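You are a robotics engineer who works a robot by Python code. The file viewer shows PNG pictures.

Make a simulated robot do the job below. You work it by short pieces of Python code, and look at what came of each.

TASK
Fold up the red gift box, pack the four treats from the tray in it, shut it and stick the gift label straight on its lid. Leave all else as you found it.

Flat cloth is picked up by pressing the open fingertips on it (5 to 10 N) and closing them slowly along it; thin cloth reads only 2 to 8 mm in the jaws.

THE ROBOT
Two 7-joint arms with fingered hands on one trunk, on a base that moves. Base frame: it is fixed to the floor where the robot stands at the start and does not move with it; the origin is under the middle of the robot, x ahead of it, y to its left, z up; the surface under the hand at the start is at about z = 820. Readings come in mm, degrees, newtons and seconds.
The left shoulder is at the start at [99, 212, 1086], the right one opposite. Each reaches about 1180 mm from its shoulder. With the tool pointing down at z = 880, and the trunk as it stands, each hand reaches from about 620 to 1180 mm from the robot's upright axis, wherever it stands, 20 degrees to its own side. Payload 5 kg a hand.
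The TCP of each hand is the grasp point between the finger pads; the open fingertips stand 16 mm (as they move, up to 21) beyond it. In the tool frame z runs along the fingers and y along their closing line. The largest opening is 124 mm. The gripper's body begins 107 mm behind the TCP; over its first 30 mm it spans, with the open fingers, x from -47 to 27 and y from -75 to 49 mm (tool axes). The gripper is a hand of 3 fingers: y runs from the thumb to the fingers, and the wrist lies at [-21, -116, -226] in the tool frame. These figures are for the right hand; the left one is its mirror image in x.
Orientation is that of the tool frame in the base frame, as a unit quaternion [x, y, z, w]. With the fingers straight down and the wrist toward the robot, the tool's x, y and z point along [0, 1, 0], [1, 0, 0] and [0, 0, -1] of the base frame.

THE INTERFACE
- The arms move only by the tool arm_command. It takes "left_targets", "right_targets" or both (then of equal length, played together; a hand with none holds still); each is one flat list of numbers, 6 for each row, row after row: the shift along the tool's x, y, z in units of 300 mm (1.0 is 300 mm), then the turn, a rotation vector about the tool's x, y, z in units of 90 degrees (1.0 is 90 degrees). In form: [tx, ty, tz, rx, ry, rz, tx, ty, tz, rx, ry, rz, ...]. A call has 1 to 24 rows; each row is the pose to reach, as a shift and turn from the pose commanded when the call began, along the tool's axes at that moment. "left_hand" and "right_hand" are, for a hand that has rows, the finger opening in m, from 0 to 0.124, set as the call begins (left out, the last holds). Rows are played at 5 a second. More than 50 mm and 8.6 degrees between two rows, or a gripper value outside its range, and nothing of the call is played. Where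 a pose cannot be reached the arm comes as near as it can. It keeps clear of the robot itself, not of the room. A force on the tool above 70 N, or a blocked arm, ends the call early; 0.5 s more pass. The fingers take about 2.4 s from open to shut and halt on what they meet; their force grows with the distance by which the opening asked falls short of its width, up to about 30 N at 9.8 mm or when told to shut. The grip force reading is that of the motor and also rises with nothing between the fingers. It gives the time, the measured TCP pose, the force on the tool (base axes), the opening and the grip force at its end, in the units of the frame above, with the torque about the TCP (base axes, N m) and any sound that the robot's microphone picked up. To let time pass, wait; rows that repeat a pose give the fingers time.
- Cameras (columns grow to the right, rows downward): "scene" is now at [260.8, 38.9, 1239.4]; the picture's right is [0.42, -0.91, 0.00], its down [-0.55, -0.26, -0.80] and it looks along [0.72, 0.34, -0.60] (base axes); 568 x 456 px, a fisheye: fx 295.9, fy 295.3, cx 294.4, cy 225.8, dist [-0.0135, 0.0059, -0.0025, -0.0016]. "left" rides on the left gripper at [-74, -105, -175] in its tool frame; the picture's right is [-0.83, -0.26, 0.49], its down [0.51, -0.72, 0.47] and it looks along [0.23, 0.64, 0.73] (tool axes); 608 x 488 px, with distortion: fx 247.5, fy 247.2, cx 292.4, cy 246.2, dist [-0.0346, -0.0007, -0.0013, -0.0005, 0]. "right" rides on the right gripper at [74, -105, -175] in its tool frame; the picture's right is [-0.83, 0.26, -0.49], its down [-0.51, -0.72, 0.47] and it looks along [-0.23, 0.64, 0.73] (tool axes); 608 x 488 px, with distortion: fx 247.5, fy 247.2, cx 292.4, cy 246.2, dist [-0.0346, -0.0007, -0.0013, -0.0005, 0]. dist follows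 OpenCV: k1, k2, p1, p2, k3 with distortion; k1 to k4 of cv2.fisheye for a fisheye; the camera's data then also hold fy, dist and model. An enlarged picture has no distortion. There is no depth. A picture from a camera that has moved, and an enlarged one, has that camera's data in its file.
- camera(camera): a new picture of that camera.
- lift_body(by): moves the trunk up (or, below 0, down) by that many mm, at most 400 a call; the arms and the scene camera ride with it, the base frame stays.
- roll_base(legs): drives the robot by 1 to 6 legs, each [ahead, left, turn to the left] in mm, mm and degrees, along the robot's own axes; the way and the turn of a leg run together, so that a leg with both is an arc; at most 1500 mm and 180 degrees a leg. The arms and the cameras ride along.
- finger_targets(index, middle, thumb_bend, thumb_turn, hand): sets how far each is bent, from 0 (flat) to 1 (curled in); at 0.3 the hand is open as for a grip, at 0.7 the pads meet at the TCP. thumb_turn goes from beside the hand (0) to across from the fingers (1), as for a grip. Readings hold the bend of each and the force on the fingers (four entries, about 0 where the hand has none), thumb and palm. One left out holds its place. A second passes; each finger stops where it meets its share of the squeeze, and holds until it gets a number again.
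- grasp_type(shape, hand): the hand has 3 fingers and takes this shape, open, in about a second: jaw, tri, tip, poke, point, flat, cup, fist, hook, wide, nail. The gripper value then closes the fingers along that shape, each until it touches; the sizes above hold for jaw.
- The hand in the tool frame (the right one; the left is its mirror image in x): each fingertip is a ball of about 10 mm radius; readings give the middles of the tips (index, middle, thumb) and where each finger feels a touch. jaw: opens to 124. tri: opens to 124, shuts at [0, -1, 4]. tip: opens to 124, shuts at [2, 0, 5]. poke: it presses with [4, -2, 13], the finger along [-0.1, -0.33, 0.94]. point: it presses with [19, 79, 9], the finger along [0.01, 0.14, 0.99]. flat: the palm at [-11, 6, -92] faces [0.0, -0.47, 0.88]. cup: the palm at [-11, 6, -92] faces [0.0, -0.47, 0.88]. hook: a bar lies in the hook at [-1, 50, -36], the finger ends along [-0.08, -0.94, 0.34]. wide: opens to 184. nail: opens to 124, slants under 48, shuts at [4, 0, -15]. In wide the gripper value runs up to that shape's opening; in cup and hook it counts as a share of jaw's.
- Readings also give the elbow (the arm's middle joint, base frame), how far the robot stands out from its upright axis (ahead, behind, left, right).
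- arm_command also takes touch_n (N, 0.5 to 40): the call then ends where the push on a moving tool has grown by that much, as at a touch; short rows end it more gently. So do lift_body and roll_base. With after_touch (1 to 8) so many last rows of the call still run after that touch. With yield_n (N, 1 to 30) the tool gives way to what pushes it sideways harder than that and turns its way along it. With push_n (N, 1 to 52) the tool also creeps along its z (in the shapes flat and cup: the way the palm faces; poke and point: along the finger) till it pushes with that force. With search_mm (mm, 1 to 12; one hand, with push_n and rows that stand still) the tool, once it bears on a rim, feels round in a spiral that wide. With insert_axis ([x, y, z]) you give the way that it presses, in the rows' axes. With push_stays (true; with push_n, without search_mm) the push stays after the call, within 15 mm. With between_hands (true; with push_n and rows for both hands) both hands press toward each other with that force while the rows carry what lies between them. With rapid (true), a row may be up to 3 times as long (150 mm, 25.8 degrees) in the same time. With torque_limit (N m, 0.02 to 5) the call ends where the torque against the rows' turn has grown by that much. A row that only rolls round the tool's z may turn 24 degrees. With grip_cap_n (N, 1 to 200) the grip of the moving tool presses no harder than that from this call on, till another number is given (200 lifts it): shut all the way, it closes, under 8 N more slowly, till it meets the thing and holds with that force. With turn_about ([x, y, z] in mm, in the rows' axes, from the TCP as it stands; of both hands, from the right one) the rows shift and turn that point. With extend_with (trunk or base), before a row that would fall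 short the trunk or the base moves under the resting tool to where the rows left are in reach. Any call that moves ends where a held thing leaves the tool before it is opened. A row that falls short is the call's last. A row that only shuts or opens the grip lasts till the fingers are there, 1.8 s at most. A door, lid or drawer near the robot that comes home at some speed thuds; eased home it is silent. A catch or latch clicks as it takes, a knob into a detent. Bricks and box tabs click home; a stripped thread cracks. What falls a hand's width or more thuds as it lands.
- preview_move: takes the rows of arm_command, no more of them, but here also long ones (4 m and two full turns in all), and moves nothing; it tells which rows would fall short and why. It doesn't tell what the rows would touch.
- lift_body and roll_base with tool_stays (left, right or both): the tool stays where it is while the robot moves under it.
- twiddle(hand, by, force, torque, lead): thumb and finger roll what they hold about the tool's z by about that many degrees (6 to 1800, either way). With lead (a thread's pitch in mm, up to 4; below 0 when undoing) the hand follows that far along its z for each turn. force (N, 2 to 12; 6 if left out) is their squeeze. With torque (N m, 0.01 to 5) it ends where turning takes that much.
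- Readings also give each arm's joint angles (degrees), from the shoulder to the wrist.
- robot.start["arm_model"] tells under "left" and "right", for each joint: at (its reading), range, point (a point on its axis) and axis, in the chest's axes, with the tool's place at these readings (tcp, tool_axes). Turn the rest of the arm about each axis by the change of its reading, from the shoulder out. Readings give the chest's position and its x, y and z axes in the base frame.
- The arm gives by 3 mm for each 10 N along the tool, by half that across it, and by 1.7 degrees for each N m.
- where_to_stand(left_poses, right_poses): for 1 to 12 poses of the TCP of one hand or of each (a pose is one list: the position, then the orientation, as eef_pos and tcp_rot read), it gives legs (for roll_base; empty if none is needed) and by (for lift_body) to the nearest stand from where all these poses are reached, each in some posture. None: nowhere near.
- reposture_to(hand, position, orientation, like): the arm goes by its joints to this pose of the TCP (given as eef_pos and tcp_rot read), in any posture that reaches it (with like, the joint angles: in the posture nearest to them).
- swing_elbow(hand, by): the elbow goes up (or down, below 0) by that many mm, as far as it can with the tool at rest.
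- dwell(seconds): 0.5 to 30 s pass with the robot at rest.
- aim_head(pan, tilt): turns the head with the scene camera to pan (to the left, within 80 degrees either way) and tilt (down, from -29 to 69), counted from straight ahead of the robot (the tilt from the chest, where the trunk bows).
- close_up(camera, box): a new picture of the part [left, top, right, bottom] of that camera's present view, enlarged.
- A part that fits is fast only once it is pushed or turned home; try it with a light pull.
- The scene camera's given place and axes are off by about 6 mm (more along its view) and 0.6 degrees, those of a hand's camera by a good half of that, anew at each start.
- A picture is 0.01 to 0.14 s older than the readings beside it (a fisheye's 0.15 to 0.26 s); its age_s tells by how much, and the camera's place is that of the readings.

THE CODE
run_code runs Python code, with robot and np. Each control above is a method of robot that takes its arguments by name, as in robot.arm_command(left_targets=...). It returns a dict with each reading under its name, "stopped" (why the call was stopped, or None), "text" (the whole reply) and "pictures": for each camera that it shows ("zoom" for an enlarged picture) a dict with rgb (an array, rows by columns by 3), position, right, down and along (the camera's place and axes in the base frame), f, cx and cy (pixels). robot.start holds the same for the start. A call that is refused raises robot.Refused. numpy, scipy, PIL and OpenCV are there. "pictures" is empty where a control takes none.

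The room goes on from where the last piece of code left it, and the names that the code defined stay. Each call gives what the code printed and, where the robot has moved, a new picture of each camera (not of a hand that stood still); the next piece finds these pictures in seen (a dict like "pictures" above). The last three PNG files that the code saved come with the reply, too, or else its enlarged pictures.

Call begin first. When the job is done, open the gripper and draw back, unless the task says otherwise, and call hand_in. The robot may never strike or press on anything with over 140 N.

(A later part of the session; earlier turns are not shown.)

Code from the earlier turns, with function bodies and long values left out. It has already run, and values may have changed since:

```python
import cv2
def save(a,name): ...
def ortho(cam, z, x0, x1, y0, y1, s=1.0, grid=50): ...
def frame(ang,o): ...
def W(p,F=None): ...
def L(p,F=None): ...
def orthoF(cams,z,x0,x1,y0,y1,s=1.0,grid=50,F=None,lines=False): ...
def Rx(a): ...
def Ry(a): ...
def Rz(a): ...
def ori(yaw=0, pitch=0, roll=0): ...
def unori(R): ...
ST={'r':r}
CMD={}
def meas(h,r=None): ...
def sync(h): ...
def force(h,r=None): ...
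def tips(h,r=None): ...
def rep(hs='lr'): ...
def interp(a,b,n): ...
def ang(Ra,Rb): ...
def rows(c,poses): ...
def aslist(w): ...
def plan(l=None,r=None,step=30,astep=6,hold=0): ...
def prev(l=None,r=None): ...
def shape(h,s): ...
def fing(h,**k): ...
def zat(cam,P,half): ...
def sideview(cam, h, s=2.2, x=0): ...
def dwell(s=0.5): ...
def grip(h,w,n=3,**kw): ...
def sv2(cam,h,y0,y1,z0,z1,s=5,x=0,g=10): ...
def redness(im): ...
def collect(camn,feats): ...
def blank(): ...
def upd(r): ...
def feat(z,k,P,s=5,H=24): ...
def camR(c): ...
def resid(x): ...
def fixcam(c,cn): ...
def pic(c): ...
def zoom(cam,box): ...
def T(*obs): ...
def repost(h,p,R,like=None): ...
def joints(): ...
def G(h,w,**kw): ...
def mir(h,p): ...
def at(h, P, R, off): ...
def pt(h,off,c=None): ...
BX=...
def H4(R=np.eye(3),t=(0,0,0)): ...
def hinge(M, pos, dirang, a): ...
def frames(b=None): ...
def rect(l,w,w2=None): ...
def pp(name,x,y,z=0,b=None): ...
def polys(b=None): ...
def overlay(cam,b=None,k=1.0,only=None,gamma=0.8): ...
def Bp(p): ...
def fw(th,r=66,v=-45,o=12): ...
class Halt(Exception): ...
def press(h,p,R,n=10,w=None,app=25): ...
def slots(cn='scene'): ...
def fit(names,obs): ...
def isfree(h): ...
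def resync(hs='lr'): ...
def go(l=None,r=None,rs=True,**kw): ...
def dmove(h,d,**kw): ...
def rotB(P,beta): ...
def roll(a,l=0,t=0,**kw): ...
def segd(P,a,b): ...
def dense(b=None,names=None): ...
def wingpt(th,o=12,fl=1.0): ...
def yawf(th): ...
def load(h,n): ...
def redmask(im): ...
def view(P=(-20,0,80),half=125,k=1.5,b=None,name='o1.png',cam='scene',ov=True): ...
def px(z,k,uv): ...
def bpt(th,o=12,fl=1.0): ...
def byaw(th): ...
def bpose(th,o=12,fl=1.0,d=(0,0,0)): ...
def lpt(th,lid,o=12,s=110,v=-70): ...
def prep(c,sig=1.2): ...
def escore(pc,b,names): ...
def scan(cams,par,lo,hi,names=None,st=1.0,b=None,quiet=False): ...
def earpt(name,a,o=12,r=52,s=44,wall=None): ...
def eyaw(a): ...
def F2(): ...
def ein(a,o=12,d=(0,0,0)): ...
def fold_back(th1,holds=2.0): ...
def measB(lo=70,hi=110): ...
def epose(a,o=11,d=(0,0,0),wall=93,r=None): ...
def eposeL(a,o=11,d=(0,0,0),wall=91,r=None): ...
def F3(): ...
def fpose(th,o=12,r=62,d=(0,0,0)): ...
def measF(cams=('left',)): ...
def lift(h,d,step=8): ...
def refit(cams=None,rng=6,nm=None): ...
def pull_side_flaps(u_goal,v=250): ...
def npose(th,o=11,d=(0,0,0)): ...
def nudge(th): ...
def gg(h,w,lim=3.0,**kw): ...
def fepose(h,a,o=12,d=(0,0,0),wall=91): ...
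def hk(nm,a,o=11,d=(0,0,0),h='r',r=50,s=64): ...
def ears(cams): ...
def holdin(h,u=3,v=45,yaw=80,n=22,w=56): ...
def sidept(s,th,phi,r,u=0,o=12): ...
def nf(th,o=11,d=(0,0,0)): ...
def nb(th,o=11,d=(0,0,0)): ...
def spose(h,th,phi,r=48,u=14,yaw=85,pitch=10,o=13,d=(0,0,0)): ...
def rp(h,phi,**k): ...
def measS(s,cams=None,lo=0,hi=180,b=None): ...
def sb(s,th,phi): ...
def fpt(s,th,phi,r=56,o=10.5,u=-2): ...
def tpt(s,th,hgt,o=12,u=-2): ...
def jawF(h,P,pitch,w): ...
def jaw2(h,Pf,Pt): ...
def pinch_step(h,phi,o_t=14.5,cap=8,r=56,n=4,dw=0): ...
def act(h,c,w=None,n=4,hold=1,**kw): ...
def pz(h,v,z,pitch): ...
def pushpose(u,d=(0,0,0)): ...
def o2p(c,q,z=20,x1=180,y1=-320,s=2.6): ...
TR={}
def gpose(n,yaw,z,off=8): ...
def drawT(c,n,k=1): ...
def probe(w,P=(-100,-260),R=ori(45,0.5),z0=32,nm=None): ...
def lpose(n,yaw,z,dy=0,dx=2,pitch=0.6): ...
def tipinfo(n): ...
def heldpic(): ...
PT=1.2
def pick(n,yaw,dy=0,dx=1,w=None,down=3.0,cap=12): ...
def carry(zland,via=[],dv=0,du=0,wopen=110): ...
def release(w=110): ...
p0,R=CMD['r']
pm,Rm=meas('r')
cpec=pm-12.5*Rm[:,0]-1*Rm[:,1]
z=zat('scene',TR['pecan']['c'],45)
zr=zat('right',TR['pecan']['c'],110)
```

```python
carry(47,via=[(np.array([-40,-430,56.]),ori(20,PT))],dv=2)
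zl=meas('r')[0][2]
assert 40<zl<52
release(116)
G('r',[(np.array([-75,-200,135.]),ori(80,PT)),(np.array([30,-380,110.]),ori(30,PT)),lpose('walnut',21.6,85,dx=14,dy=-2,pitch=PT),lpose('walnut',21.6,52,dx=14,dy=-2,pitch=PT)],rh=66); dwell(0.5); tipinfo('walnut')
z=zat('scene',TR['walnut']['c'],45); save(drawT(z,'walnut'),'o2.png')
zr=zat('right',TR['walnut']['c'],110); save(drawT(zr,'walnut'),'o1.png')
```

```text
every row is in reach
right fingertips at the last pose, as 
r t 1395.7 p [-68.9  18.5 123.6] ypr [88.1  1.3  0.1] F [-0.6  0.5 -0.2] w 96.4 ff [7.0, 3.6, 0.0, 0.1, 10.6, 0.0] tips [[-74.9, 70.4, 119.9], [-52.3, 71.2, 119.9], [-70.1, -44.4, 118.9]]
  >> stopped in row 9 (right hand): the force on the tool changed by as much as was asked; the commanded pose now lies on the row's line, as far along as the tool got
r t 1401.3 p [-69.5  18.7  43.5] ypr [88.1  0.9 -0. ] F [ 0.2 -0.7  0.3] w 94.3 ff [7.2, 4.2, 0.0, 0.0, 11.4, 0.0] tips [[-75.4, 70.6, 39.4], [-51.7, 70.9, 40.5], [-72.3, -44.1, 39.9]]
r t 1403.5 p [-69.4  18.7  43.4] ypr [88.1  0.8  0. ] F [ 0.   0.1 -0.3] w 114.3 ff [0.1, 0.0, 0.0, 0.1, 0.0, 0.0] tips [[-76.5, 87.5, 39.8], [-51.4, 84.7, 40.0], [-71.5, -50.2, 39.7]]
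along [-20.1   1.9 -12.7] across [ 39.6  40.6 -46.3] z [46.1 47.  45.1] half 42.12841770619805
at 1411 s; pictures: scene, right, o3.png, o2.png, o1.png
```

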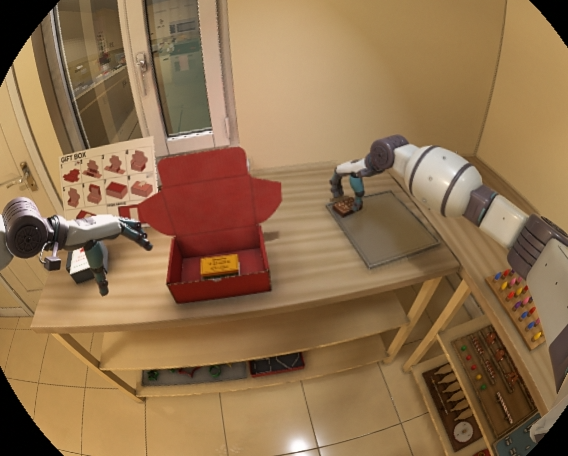

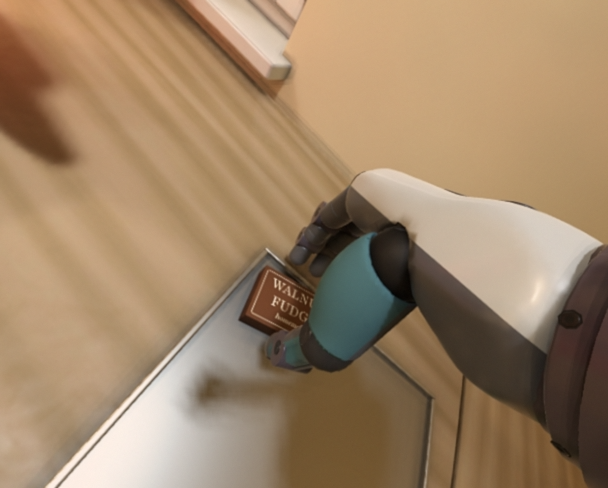

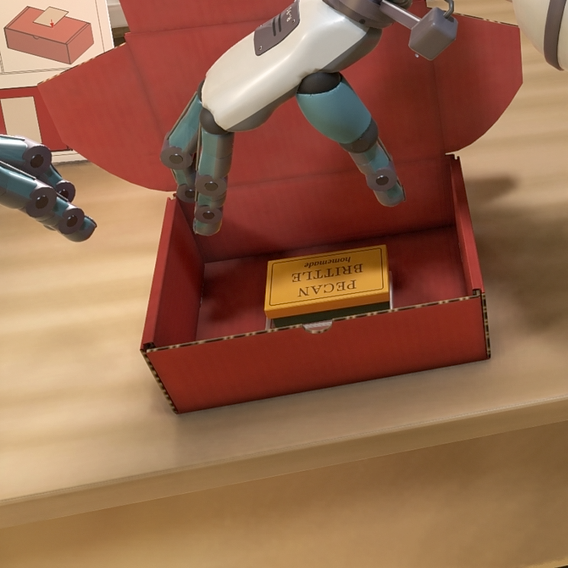

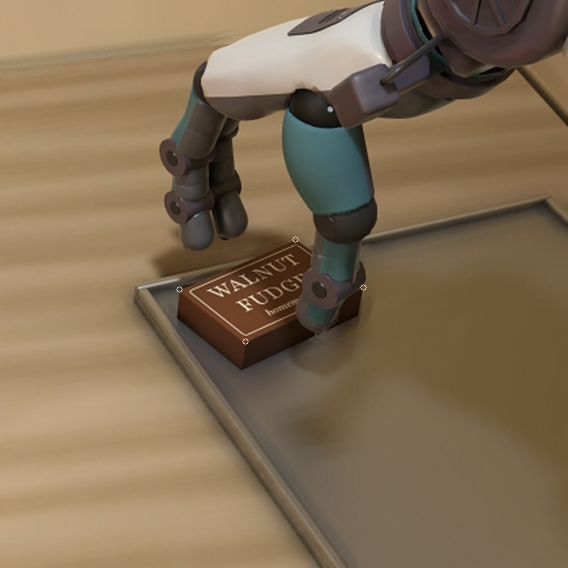

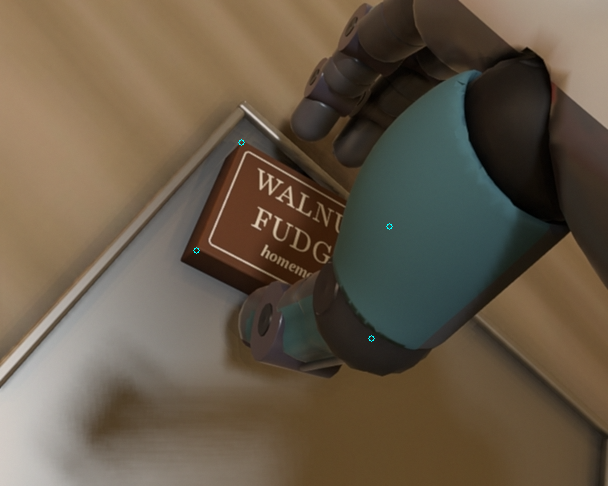

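```python
G('r',lpose('walnut',21.6,42,dx=14,dy=-2,pitch=PT),step=4,touch_n=2.5); tipinfo('walnut')
res=dmove('r',[0,0,-22],step=2,touch_n=1.5); tipinfo('walnut'); rep('r')
assert tips('r')[:,2].max()<27
grip('r',30,n=8,grip_cap_n=8); rep('r'); tipinfo('walnut')
p0,R=CMD['r']
G('r',[(p0+[-12,-8,0.5],R),(np.array([50,-440,p0[2]+0.5]),ori(30,PT)),(np.array([-10,-490,p0[2]+0.5]),ori(75,PT)),(np.array([-10,-490,p0[2]-0.5]),ori(75,PT))],step=6,astep=4); rep('r')
pm,Rm=meas('r'); cw=pm-12*Rm[:,0]+1*Rm[:,1]
grip('r',74,n=5); lift('r',[0,0,40],step=10)
TR['walnut'].update(c=np.array([cw[0],cw[1],24.5]),a=-15.)
G('r',[(CMD['r'][0]+[0,0,20],ori(75,PT)),lpose('walnut',-15,85,dx=1,pitch=PT),lpose('walnut',-15,58,dx=1,pitch=PT)],rh=104); dwell(0.5); tipinfo('walnut')
z=zat('scene',TR['walnut']['c'],45); save(drawT(z,'walnut'),'o2.png')
zr=zat('right',TR['walnut']['c'],110); save(drawT(zr,'walnut'),'o1.png')
```

```text
along [-18.6   3.4 -11.3] across [ 40.   41.  -45.9] z [36.5 37.4 35.5] half 42.12841770619805
  >> stopped in row 10 (right hand): the force on the tool changed by as much as was asked; the commanded pose now lies on the row's line, as far along as the tool got
along [-20.3   2.4 -12.9] across [ 40.3  41.2 -45.6] z [21.7 22.4 20.7] half 42.12841770619805
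r t 1415.0 p [ 113.7 -394.3   26. ] ypr [21.8  1.4  0. ] F [0.1 0.1 0.8] w 65.9 ff [0.1, 0.3, 0.0, 0.0, 0.0, 0.0] tips [[149.9, -372.0, 21.7], [159.1, -392.7, 22.4], [72.8, -410.5, 20.7]]
r t 1417.3 p [ 113.9 -394.2   26.1] ypr [21.7  1.5  0.1] F [0.8 0.1 0.4] w 49.8 ff [5.1, 2.5, 0.1, 0.0, 7.2, 0.0] tips [[142.5, -372.7, 22.4], [152.6, -396.8, 21.8], [80.9, -407.1, 21.5]]
along [-22.3   3.8 -13. ] across [ 33.2  33.6 -36.8] z [22.4 21.8 21.5] half 42.12841770619805
r t 1423.7 p [ -10. -490.   25.] ypr [74.6  1.5  0.1] F [-0.2 -1.2 -0.2] w 49.8 ff [4.8, 2.8, 0.0, 0.0, 7.7, 0.0] tips [[-9.9, -454.2, 21.3], [15.4, -460.8, 20.7], [-19.6, -524.2, 20.4]]
along [ 60.8  61.2 -63.6] across [  8.5 -16.1   0.5] z [54.1 53.2 52.3] half 42.12841770619805
at 1432 s; pictures: scene, right, o2.png, o1.png
```

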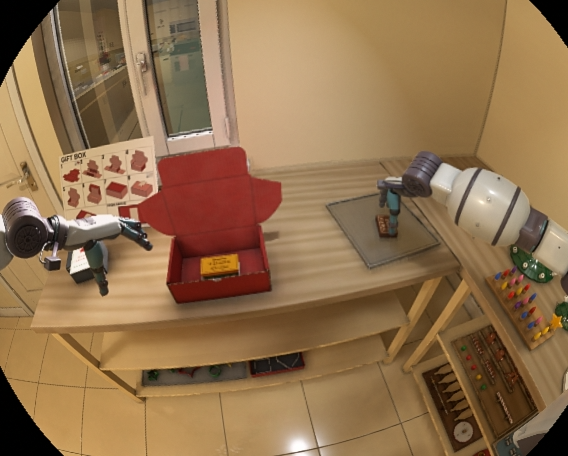

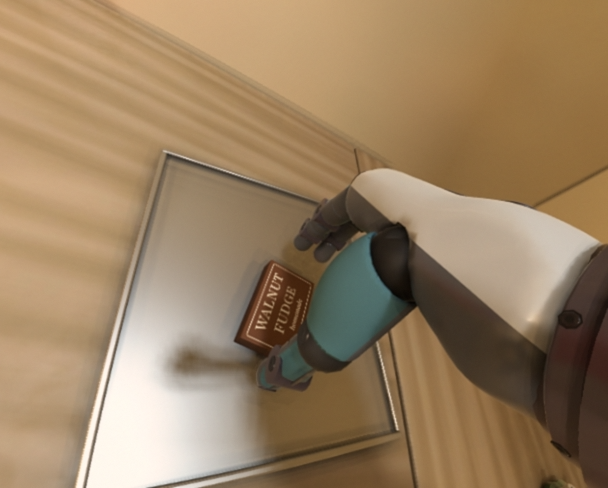

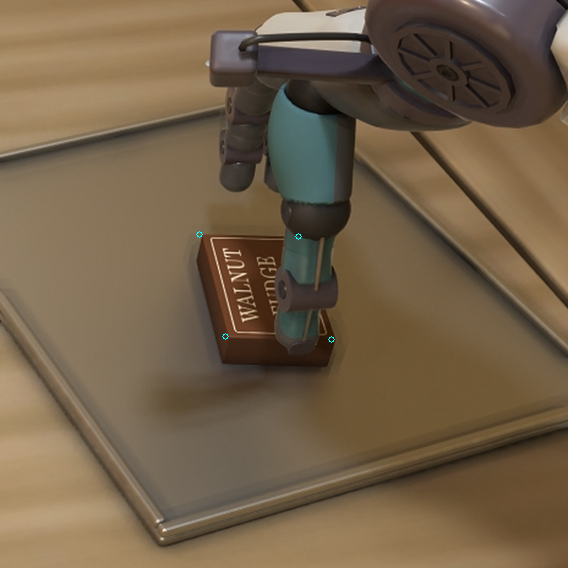

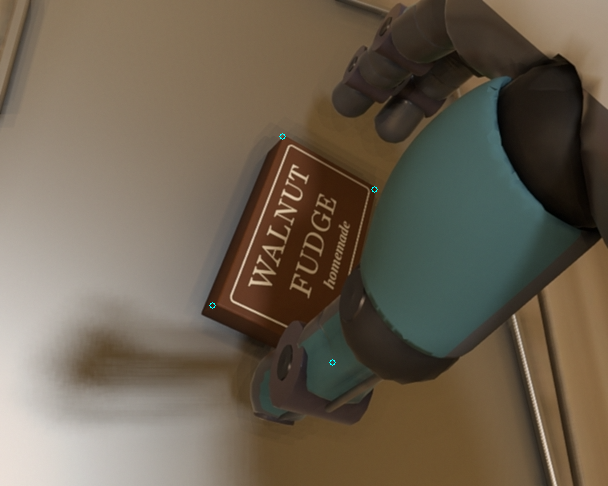

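```python
G('r',lpose('walnut',-15,44,dx=1,pitch=PT),step=6)
pick('walnut',-15,dx=1,down=-0.5)
assert ST['r']['right_gripper_width']>75
carry(57,via=[(np.array([-40,-430,56.]),ori(20,PT))],dv=2)
```

```text
along [ 61.4  61.8 -63. ] across [  8.8 -15.8   0.7] z [31.  30.2 29.1] half 42.12841770619805
  >> stopped in row 9 (right hand): the force on the tool changed by as much as was asked; the commanded pose now lies on the row's line, as far along as the tool got
along [ 59.4  60.3 -65. ] across [  9.  -16.3   1. ] z [17.6 16.9 15.8] half 42.12841770619805
r t 1436.4 p [ 1.000e-01 -4.915e+02  2.100e+01] ypr [-15.4   1.    0.1] F [-0.3 -1.2  0.6] w 105.6 ff [0.0, 0.0, 0.0, 0.0, 0.2, 0.1] tips [[61.5, -499.0, 17.6], [55.9, -523.6, 16.9], [-60.7, -474.5, 15.8]]
r t 1438.2 p [   1.  -490.2   21.4] ypr [-15.4   0.7   0.3] F [-0.7 -0.3  1.8] w 81.3 ff [6.1, 4.6, 0.0, 0.0, 13.5, 0.1] tips [[50.6, -495.2, 18.0], [45.1, -517.9, 16.9], [-48.5, -476.9, 17.2]]
along [ 47.8  48.4 -52.6] across [  9.7 -13.6   1.7] z [18.  16.9 17.2] half 42.12841770619805
r t 1441.9 p [   1.6 -489.6   35.6] ypr [-15.4   1.1   0.2] F [ 0.3  0.2 -0.3] w 81.3 ff [6.2, 4.6, 0.0, 0.0, 10.7, 0.0] tips [[51.2, -494.7, 32.5], [45.7, -517.3, 31.5], [-47.9, -476.4, 31.1]]
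[0.0, 0.04, -0.71]
every row is in reach
right fingertips at the last pose, as 
r t 1453.9 p [-70.1  15.3 124. ] ypr [88.3  1.2 -0. ] F [-0.3 -0.1 -1.2] w 79.2 ff [6.5, 4.7, 0.0, 0.1, 11.0, 0.0] tips [[-76.9, 64.7, 121.0], [-52.3, 63.1, 119.9], [-70.8, -36.4, 119.7]]
  >> stopped in row 7 (right hand): the force on the tool changed by as much as was asked; the commanded pose now lies on the row's line, as far along as the tool got
r t 1458.6 p [-70.2  15.5  56.6] ypr [88.3  1.  -0. ] F [1.1 0.6 0.4] w 79.7 ff [6.3, 4.4, 0.0, 0.0, 10.6, 0.1] tips [[-77.0, 64.8, 53.5], [-52.3, 63.9, 52.2], [-71.9, -36.4, 51.5]]
at 1459 s; pictures: scene, right, o1.png, o3.png
```

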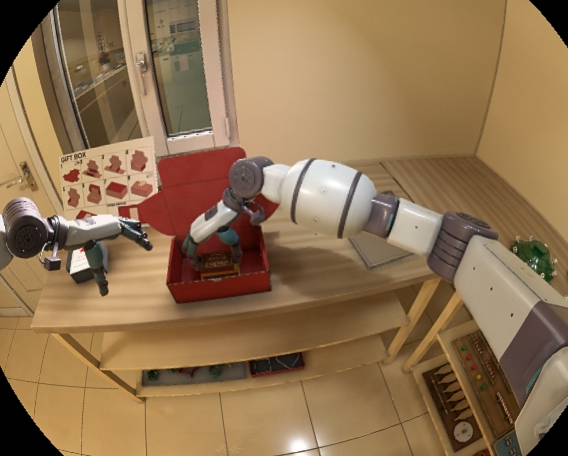

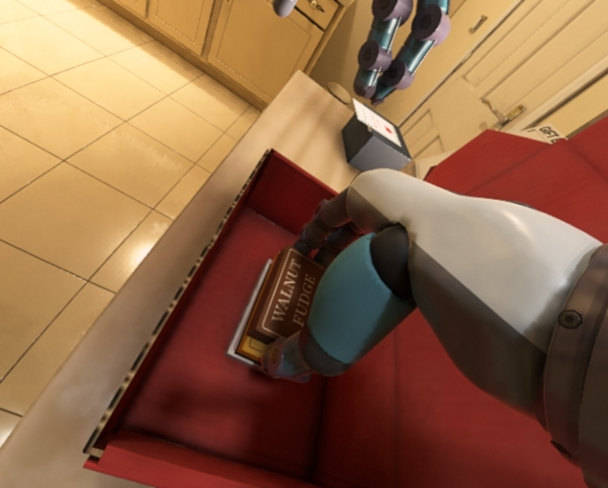

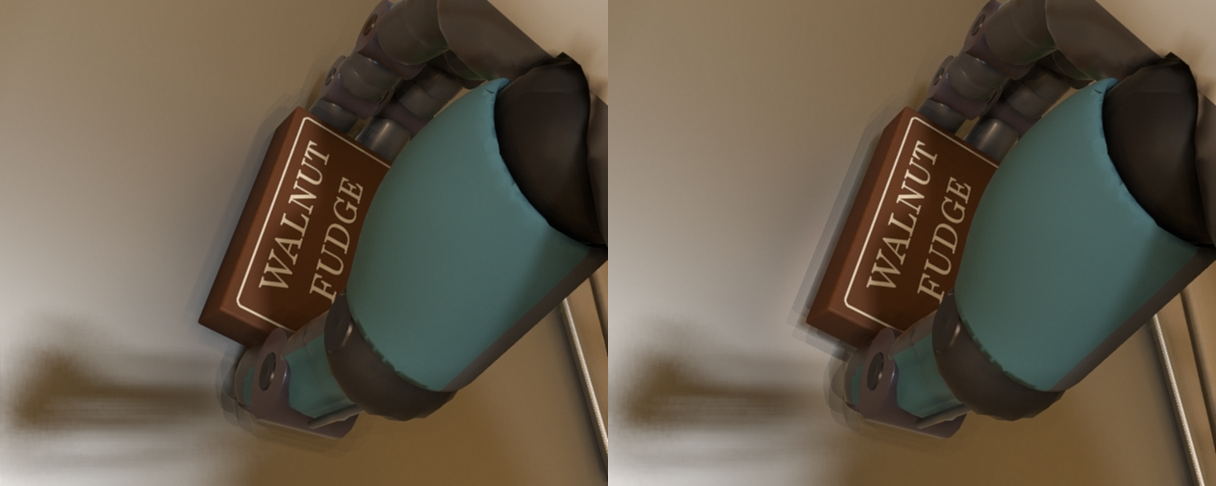

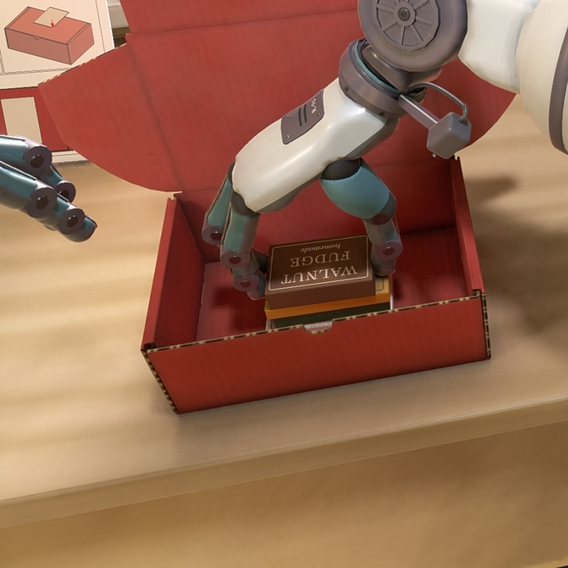

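```python
release(104)
grip('r',104,n=2,grip_cap_n=200)
G('r',[(np.array([-100,-120,150.]),ori(80,PT)),(np.array([-110,-260,150.]),ori(45,PT))])
G('l',(np.array([-260,200,200.]),ori(-30,5)))
dwell(0.5)
z=view(P=Bp([0,0,140]),half=110,name='o1.png')
z=zat('scene',(260,390,140),55); save(cv2.resize(z['rgb'],None,fx=1.7,fy=1.7,interpolation=cv2.INTER_CUBIC),'o2.png')
```

```text
r t 1460.8 p [-70.3  15.5  56.5] ypr [88.3  1.2 -0. ] F [-0.4 -0.5  0. ] w 103.8 ff [0.0, 0.0, 0.0, 0.0, 0.0, 0.0] tips [[-76.8, 78.2, 52.9], [-51.6, 76.3, 52.4], [-71.7, -47.7, 52.2]]
  resync l [-2.6 -1.3  1.3] 0.2
at 1469 s; pictures: scene, right, left, o3.png, o1.png, o2.png
```

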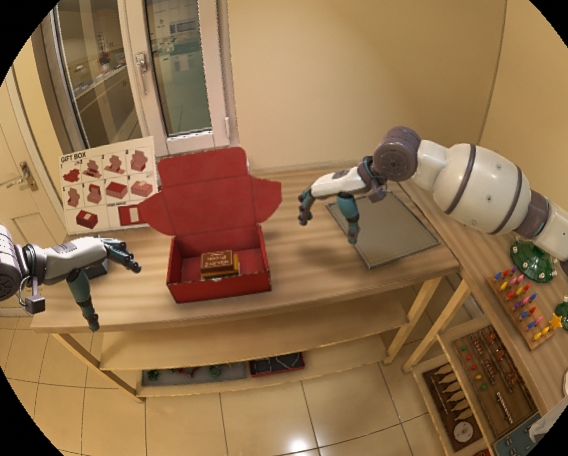

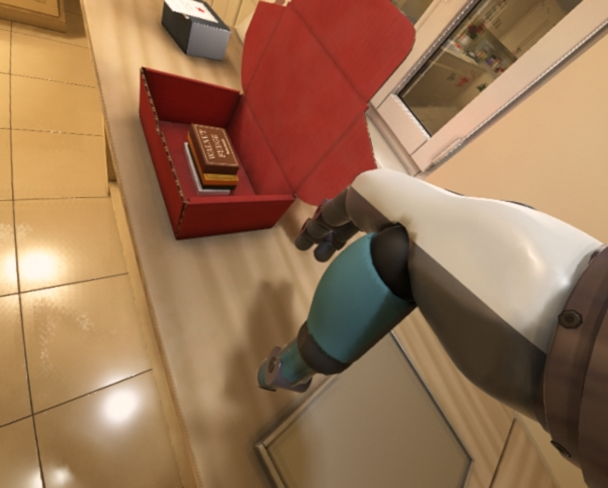

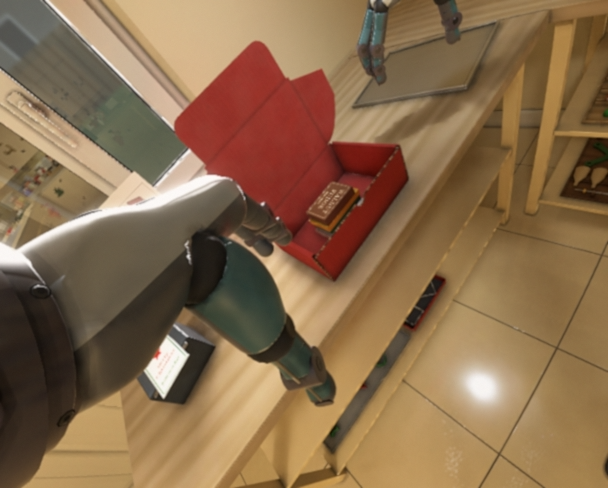

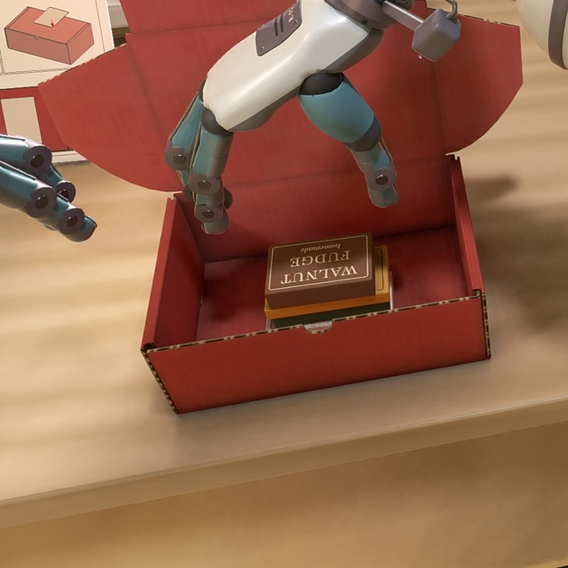

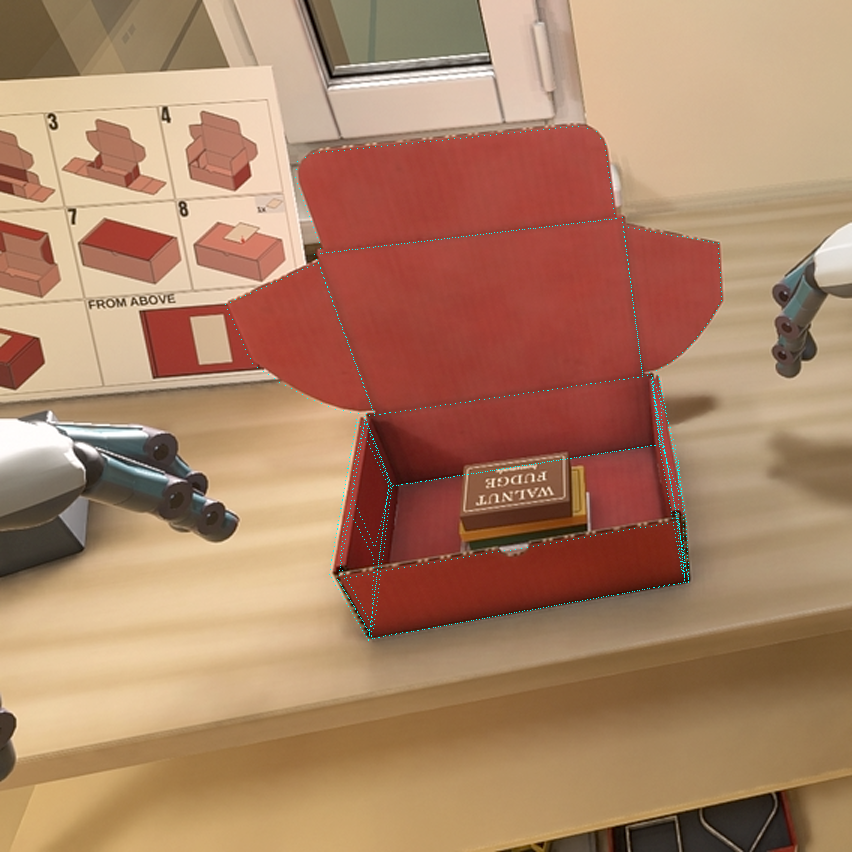

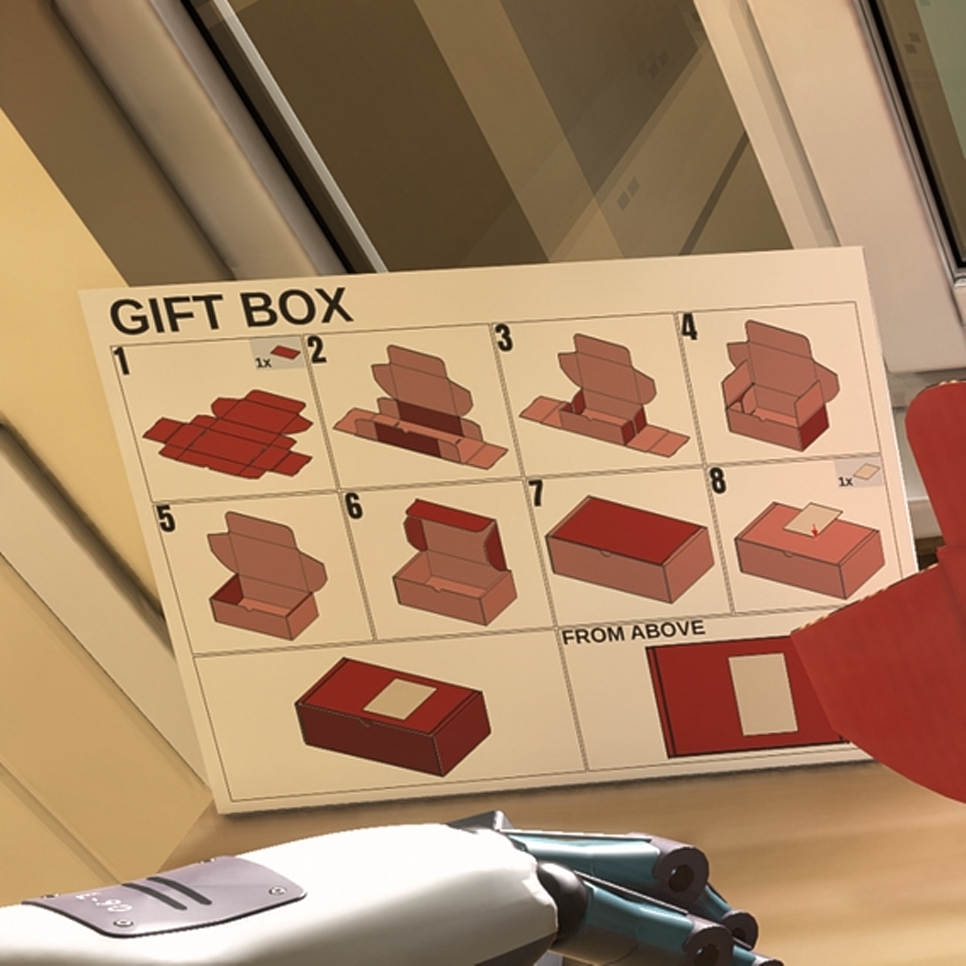

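```python
for n in ['OUT','POLY','PAN','panels']:
    if n in globals(): print(n,globals()[n])
cs=[zat('scene',Bp([0,0,150]),110),pic('right'),pic('left')]
save(np.hstack([overlay(cs[1],k=1.2),overlay(cs[2],k=1.2)]),'o1.png')
```

```text
POLY {'base': array([[ -79.5, -123.5],
       [  79.5, -123.5],
       [  79.5,  123.5],
       [ -79.5,  123.5]]), 'F': array([[   0. , -120.5],
       [  82. , -120.5],
       [  82. ,  120.5],
       [   0. ,  120.5]]), 'B': array([[   0. , -120.5],
       [  83. , -120.5],
       [  83. ,  120.5],
       [   0. ,  120.5]]), 'FL': array([[ 0. ,  3. ],
       [72. ,  3. ],
       [74. ,  5. ],
       [74. , 64. ],
       [50. , 76.5],
       [ 0. , 80. ]]), 'FR': array([[  0. ,  -3. ],
       [ 72. ,  -3. ],
       [ 74. ,  -5. ],
       [ 74. , -64. ],
       [ 50. , -76.5],
       [  0. , -80. ]]), 'BL': array([[  0. ,  -3. ],
       [ 72. ,  -3. ],
       [ 74. ,  -5. ],
       [ 74. , -64. ],
       [ 50. , -76.5],
       [  0. , -80. ]]), 'BR': array([[ 0. ,  3. ],
       [72. ,  3. ],
       [74. ,  5. ],
       [74. , 64. ],
       [50. , 76.5],
       [ 0. , 80. ]]), 'SL': array([[  0. , -80.5],
       [ 83.5, -80.5],
       [ 83.5,  80.5],
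       [  0. ,  80.5]]), 'SR': array([[  0. , -80.5],
       [ 83.5, -80.5],
       [ 83.5,  80.5],
       [  0. ,  80.5]]), 'TL': array([[  0, -76],
       [  7, -76],
       [  7,  76],
       [  0,  76]]), 'TR': array([[  0, -76],
       [  7, -76],
       [  7,  76],
       [  0,  76]]), 'IL': array([[  0. , -76. ],
       [ 80. , -73.5],
       [ 80. ,  73.5],
       [  0. ,  76. ]]), 'IR': array([[  0. , -76. ],
       [ 80. , -73.5],
       [ 80. ,  73.5],
       [  0. ,  76. ]]), 'LID': array([[   0. , -112.5],
       [ 154.5, -112.5],
       [ 154.5,  112.5],
       [   0. ,  112.5]]), 'TK': array([[   0, -107],
       [  60, -107],
       [  71, -102],
       [  76,  -90],
       [  76,   90],
       [  71,  102],
       [  60,  107],
       [   0,  107]]), 'WL': array([[   0. ,   -2. ],
       [  12. ,   -4. ],
       [  28. ,  -12. ],
       [  45. ,  -27. ],
       [  60. ,  -46. ],
       [  73.5,  -67. ],
       [  73.5, -122. ],
       [   0. , -147. ]]), 'WR': array([[  0. ,   2. ],
       [ 12. ,   4. ],
       [ 28. ,  12. ],
       [ 45. ,  27. ],
       [ 60. ,  46. ],
       [ 73.5,  67. ],
       [ 73.5, 122. ],
       [  0. , 147. ]])}
at 1469 s; pictures: o1.png
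```

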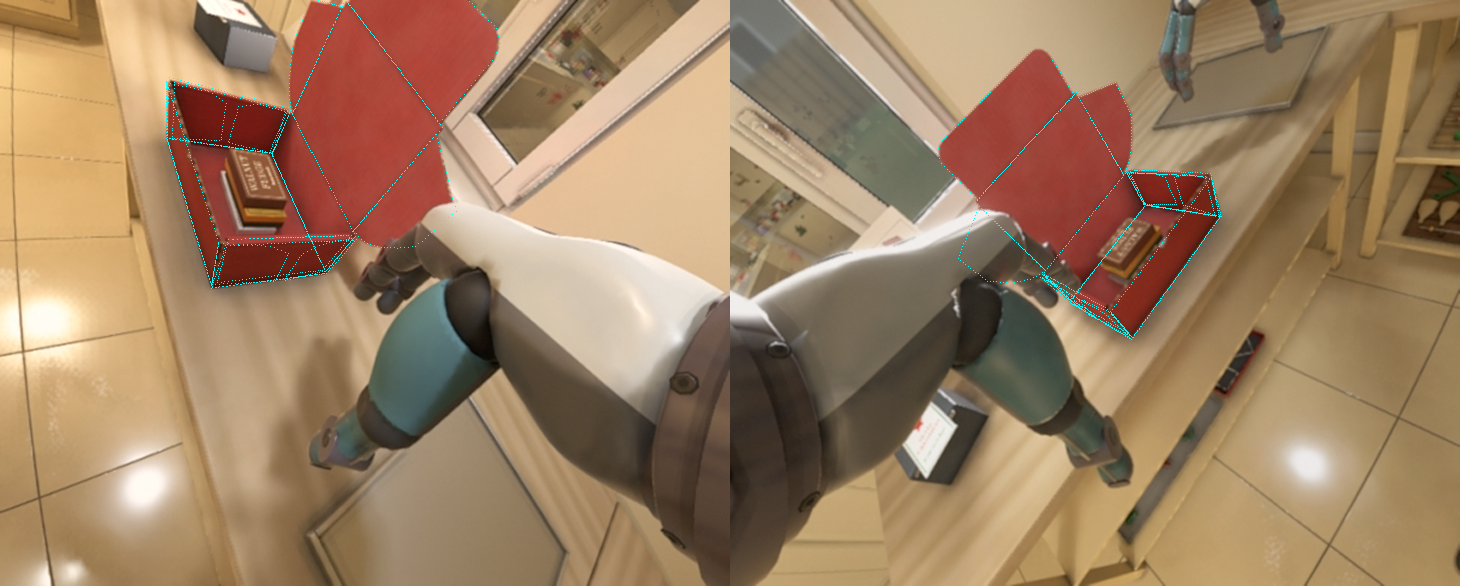

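```python
PIN=np.array([-2,0,4.5])
def tkpose(beta,lead=0,r=60,v=-10,lid=None,dz=0):
    b=dict(BX,TK=beta); 
    if lid is not None: b['LID']=lid
    th=b['B']-90+b['LID']+beta
    R=ori(BX['yaw'],th+lead); return at('r',pp('TK',r,v,dz,b),R,PIN)
print(tkpose(0)[0],tkpose(90,-15)[0])
w=[(np.array([-110,-260,300.]),ori(30,0)),(np.array([-60,-120,365.]),ori(10,0)),tkpose(0,r=125),tkpose(0),tkpose(5,12),tkpose(30,8),tkpose(60,0),tkpose(90,-15),tkpose(100,-20)]
print(prev(r=w))
G('r',w[:3],rh=50); dwell(0.5); joints()
G('r',tkpose(0,r=95),step=10); rep('r')
view(P=Bp([60,0,230]),half=100); save(overlay(pic('left'),k=1.3),'o2.png')
```

```text
[ 26.38743821   6.61185562 302.62753086] [-41.70569084   6.53262563 243.33861969]
every row is in reach
right fingertips at the last pose, as now bent (base frame): [[839.0, 77.0, 1112.0], [846.0, 54.0, 1112.0], [812.0, 60.0, 991.0]]
left [118.6, 84.7, -99.2, 138.0, 65.3, -48.5, 32.0] elbow [-658.  619.  445.]
right [113.3, 16.3, -68.9, 83.8, 55.6, -94.9, 59.7] elbow [-270. -379.  447.]
r t 1474.9 p [ 28.8   6.4 338.6] ypr [-0.1 -3.4 -0.1] F [-0.2 -0.9  0.1] w 50.7 ff [0.1, 0.1, 0.0, 0.0, 0.0, 0.1] tips [[62.9, 14.8, 331.6], [63.2, -9.9, 331.5], [-7.1, 7.0, 337.5]]
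at 1475 s; pictures: scene, right, o1.png, o2.png
```

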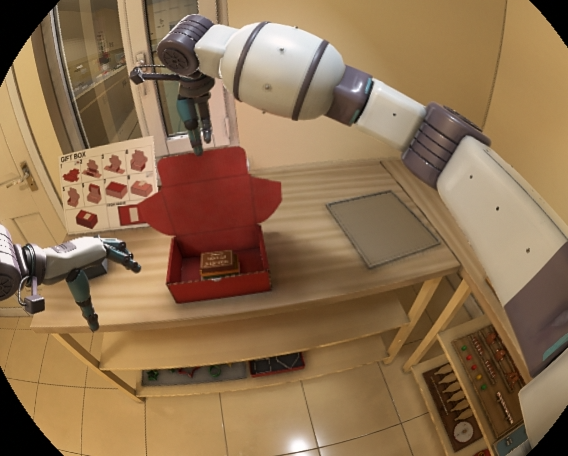

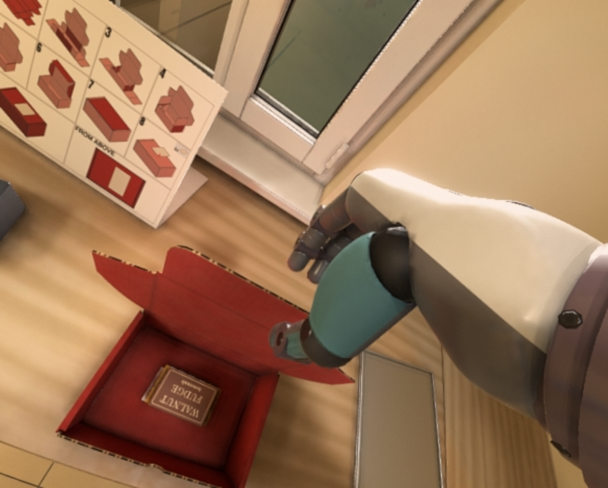

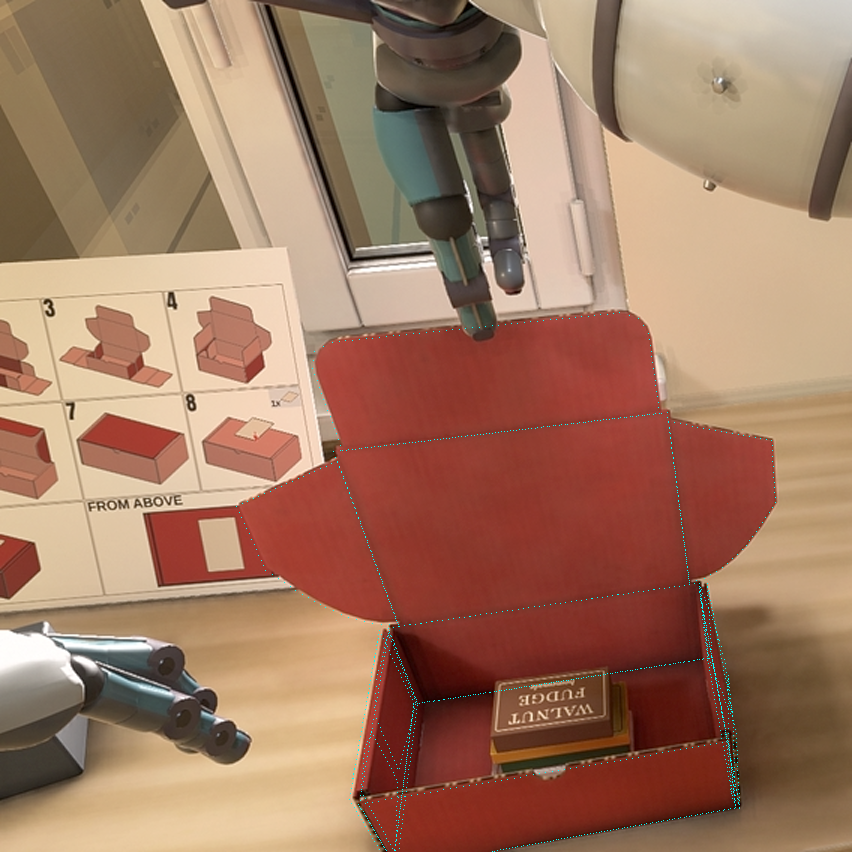

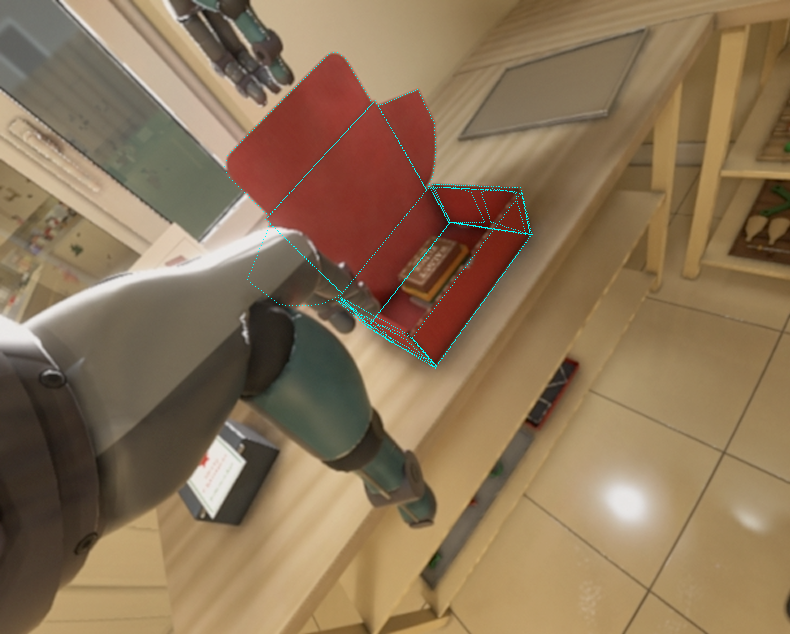

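```python
zcard=zoom('right',[70,130,165,225]); save(zcard['rgb'],'o3.png')
gg('r',tkpose(0),lim=2.5)
grip('r',0,n=8,grip_cap_n=22); rep('r')
def tkfit(show=True):
    cs=[zat('scene',Bp([40,0,200]),110),pic('left')]
    for it in range(2):
        scan(cs,'LID',BX['LID']-14,BX['LID']+14,names=['LID','WL','WR'],quiet=True)
        scan(cs,'TK',BX['TK']-20,BX['TK']+20,names=['TK'],quiet=True)
    print('LID',BX['LID'],'TK',BX['TK'])
    if show: save(overlay(cs[0],k=1.3),'o1.png'); save(overlay(cs[1],k=1.3),'o2.png')
LID0=-1.25
for be,ld in ((2,8),(8,12),(16,12),(25,10)):
    res=G('r',tkpose(be,ld,lid=LID0),rs=False,step=4,astep=3,hold=1,touch_n=7); print(be,force('r').round(1),ST['r']['right_wrist_torque'],ST['r']['right_gripper_width'])
    if res['stopped']: break
BX['TK']=be; tkfit()
```

```text
[0.0, 0.0, 0.0, 0.1, 0.0, 0.0] [ 0.3 -0.3 -0.7]
r t 1480.7 p [ 27.2   7.  301.8] ypr [-0.  -3.4 -0.1] F [1.7 0.2 0.4] w 0.0 ff [11.8, 7.8, 0.0, 0.1, 19.5, 0.0] tips [[31.8, 14.9, 297.5], [33.0, -8.1, 297.1], [15.7, 7.1, 299.6]]
2 [-0.5  0.1 -0.2] [-0.06, 0.03, 0.05] 0.0
8 [-0.2 -0.8  0.5] [-0.07, 0.04, 0.06] 0.0
16 [-0.  -0.7  2. ] [-0.02, 0.08, 0.01] 0.0
25 [0.  0.8 3.3] [-0.05, 0.09, 0.05] 0.0
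LID 4.5 TK 7.0
at 1486 s; pictures: scene, right, o3.png, o1.png, o2.png
```

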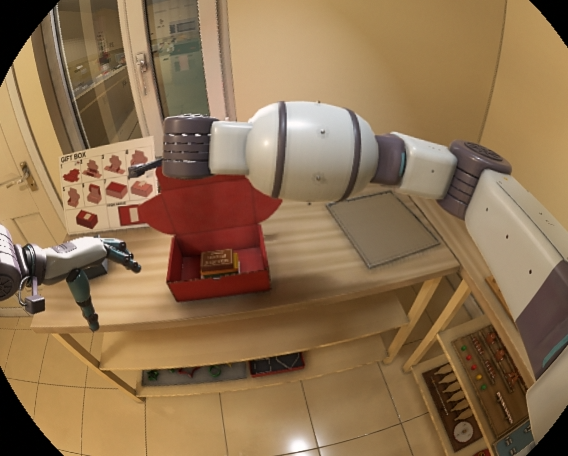

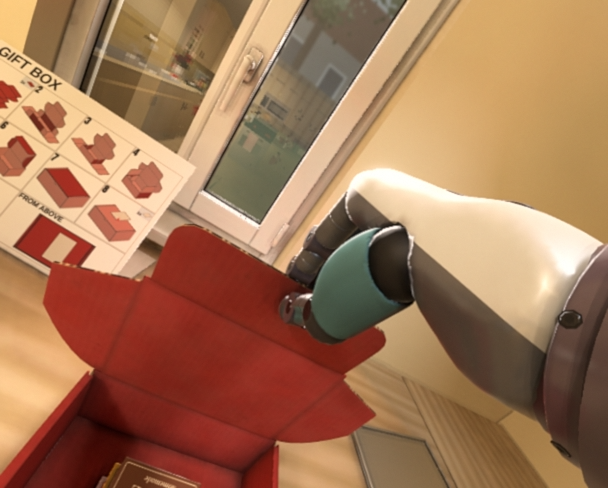

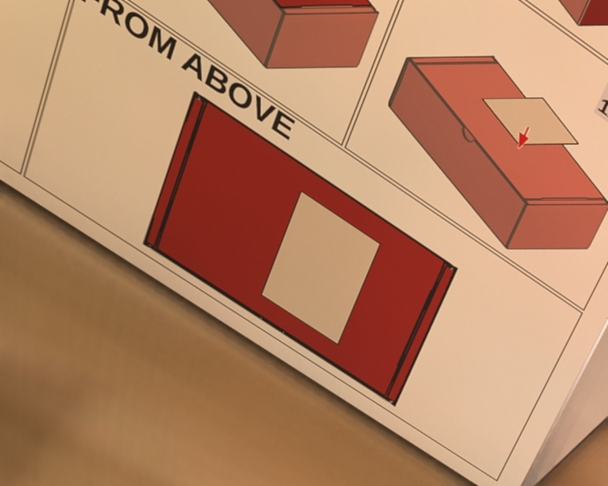

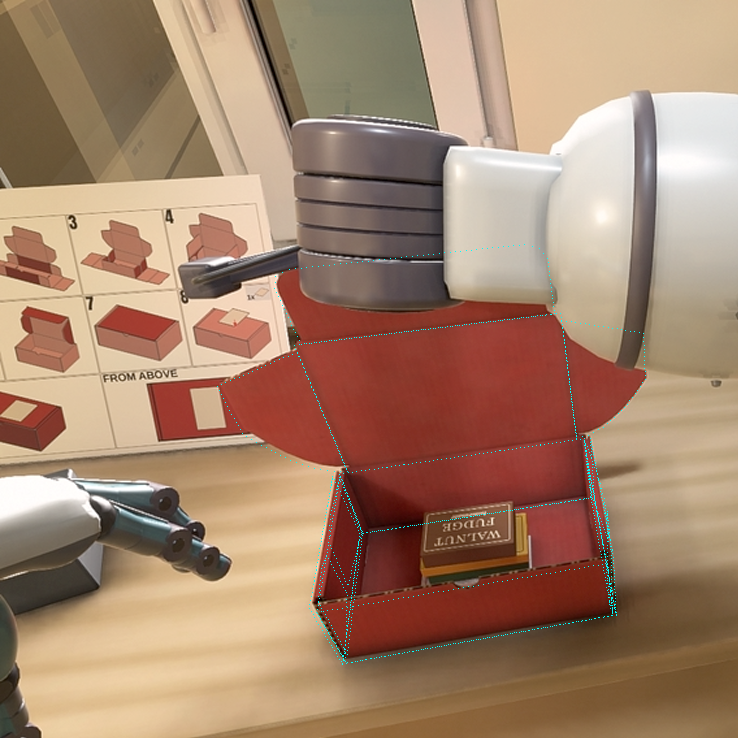

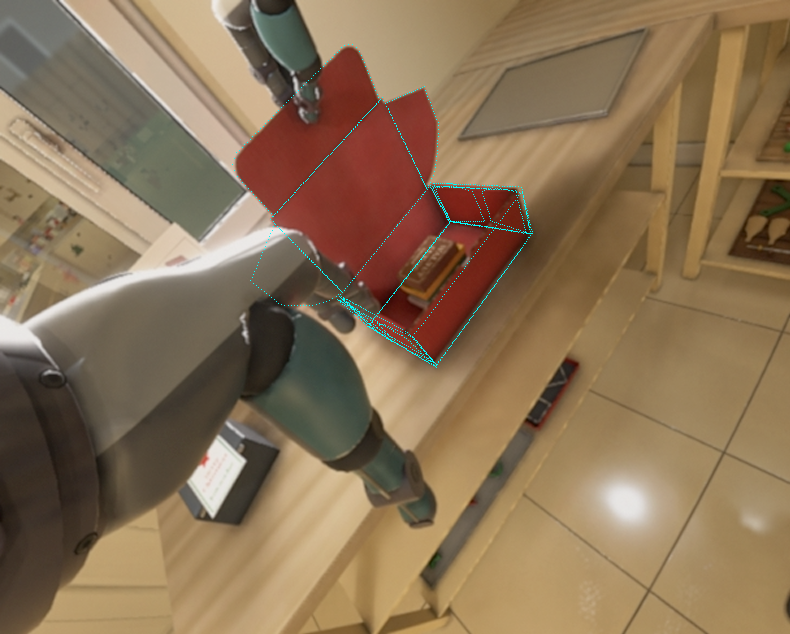

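```python
for be,ld in ((30,3),(35,-2),(40,-5),(46,-7)):
    res=G('r',tkpose(be,ld,lid=LID0-1),rs=False,step=3,astep=3,hold=1,touch_n=7); print(be,force('r').round(1),ST['r']['right_wrist_torque'],ST['r']['right_gripper_width'],ST['r']['right_finger forces'])
    if res['stopped']: break
BX['TK']=30; BX['LID']=2; tkfit()
```

```text
30 [-0.3  0.4  7.1] [-0.03, 0.03, 0.02] 0.0 [14.0, 9.9, 0.0, 0.0, 22.7, 0.0]
35 [-0.4  0.1 10.2] [0.02, 0.01, 0.01] 0.0 [14.1, 10.2, 0.1, 0.0, 22.6, 0.0]
40 [-1.3  0.9 13.5] [0.0, -0.01, 0.07] 0.0 [14.8, 11.4, 0.0, 0.0, 24.2, 0.1]
46 [-2.7  0.8 16. ] [-0.02, 0.0, 0.05] 0.0 [14.9, 11.7, 0.0, 0.1, 23.4, 0.0]
LID 7.5 TK 15.75
at 1490 s; pictures: scene, right, o1.png, o2.png
```

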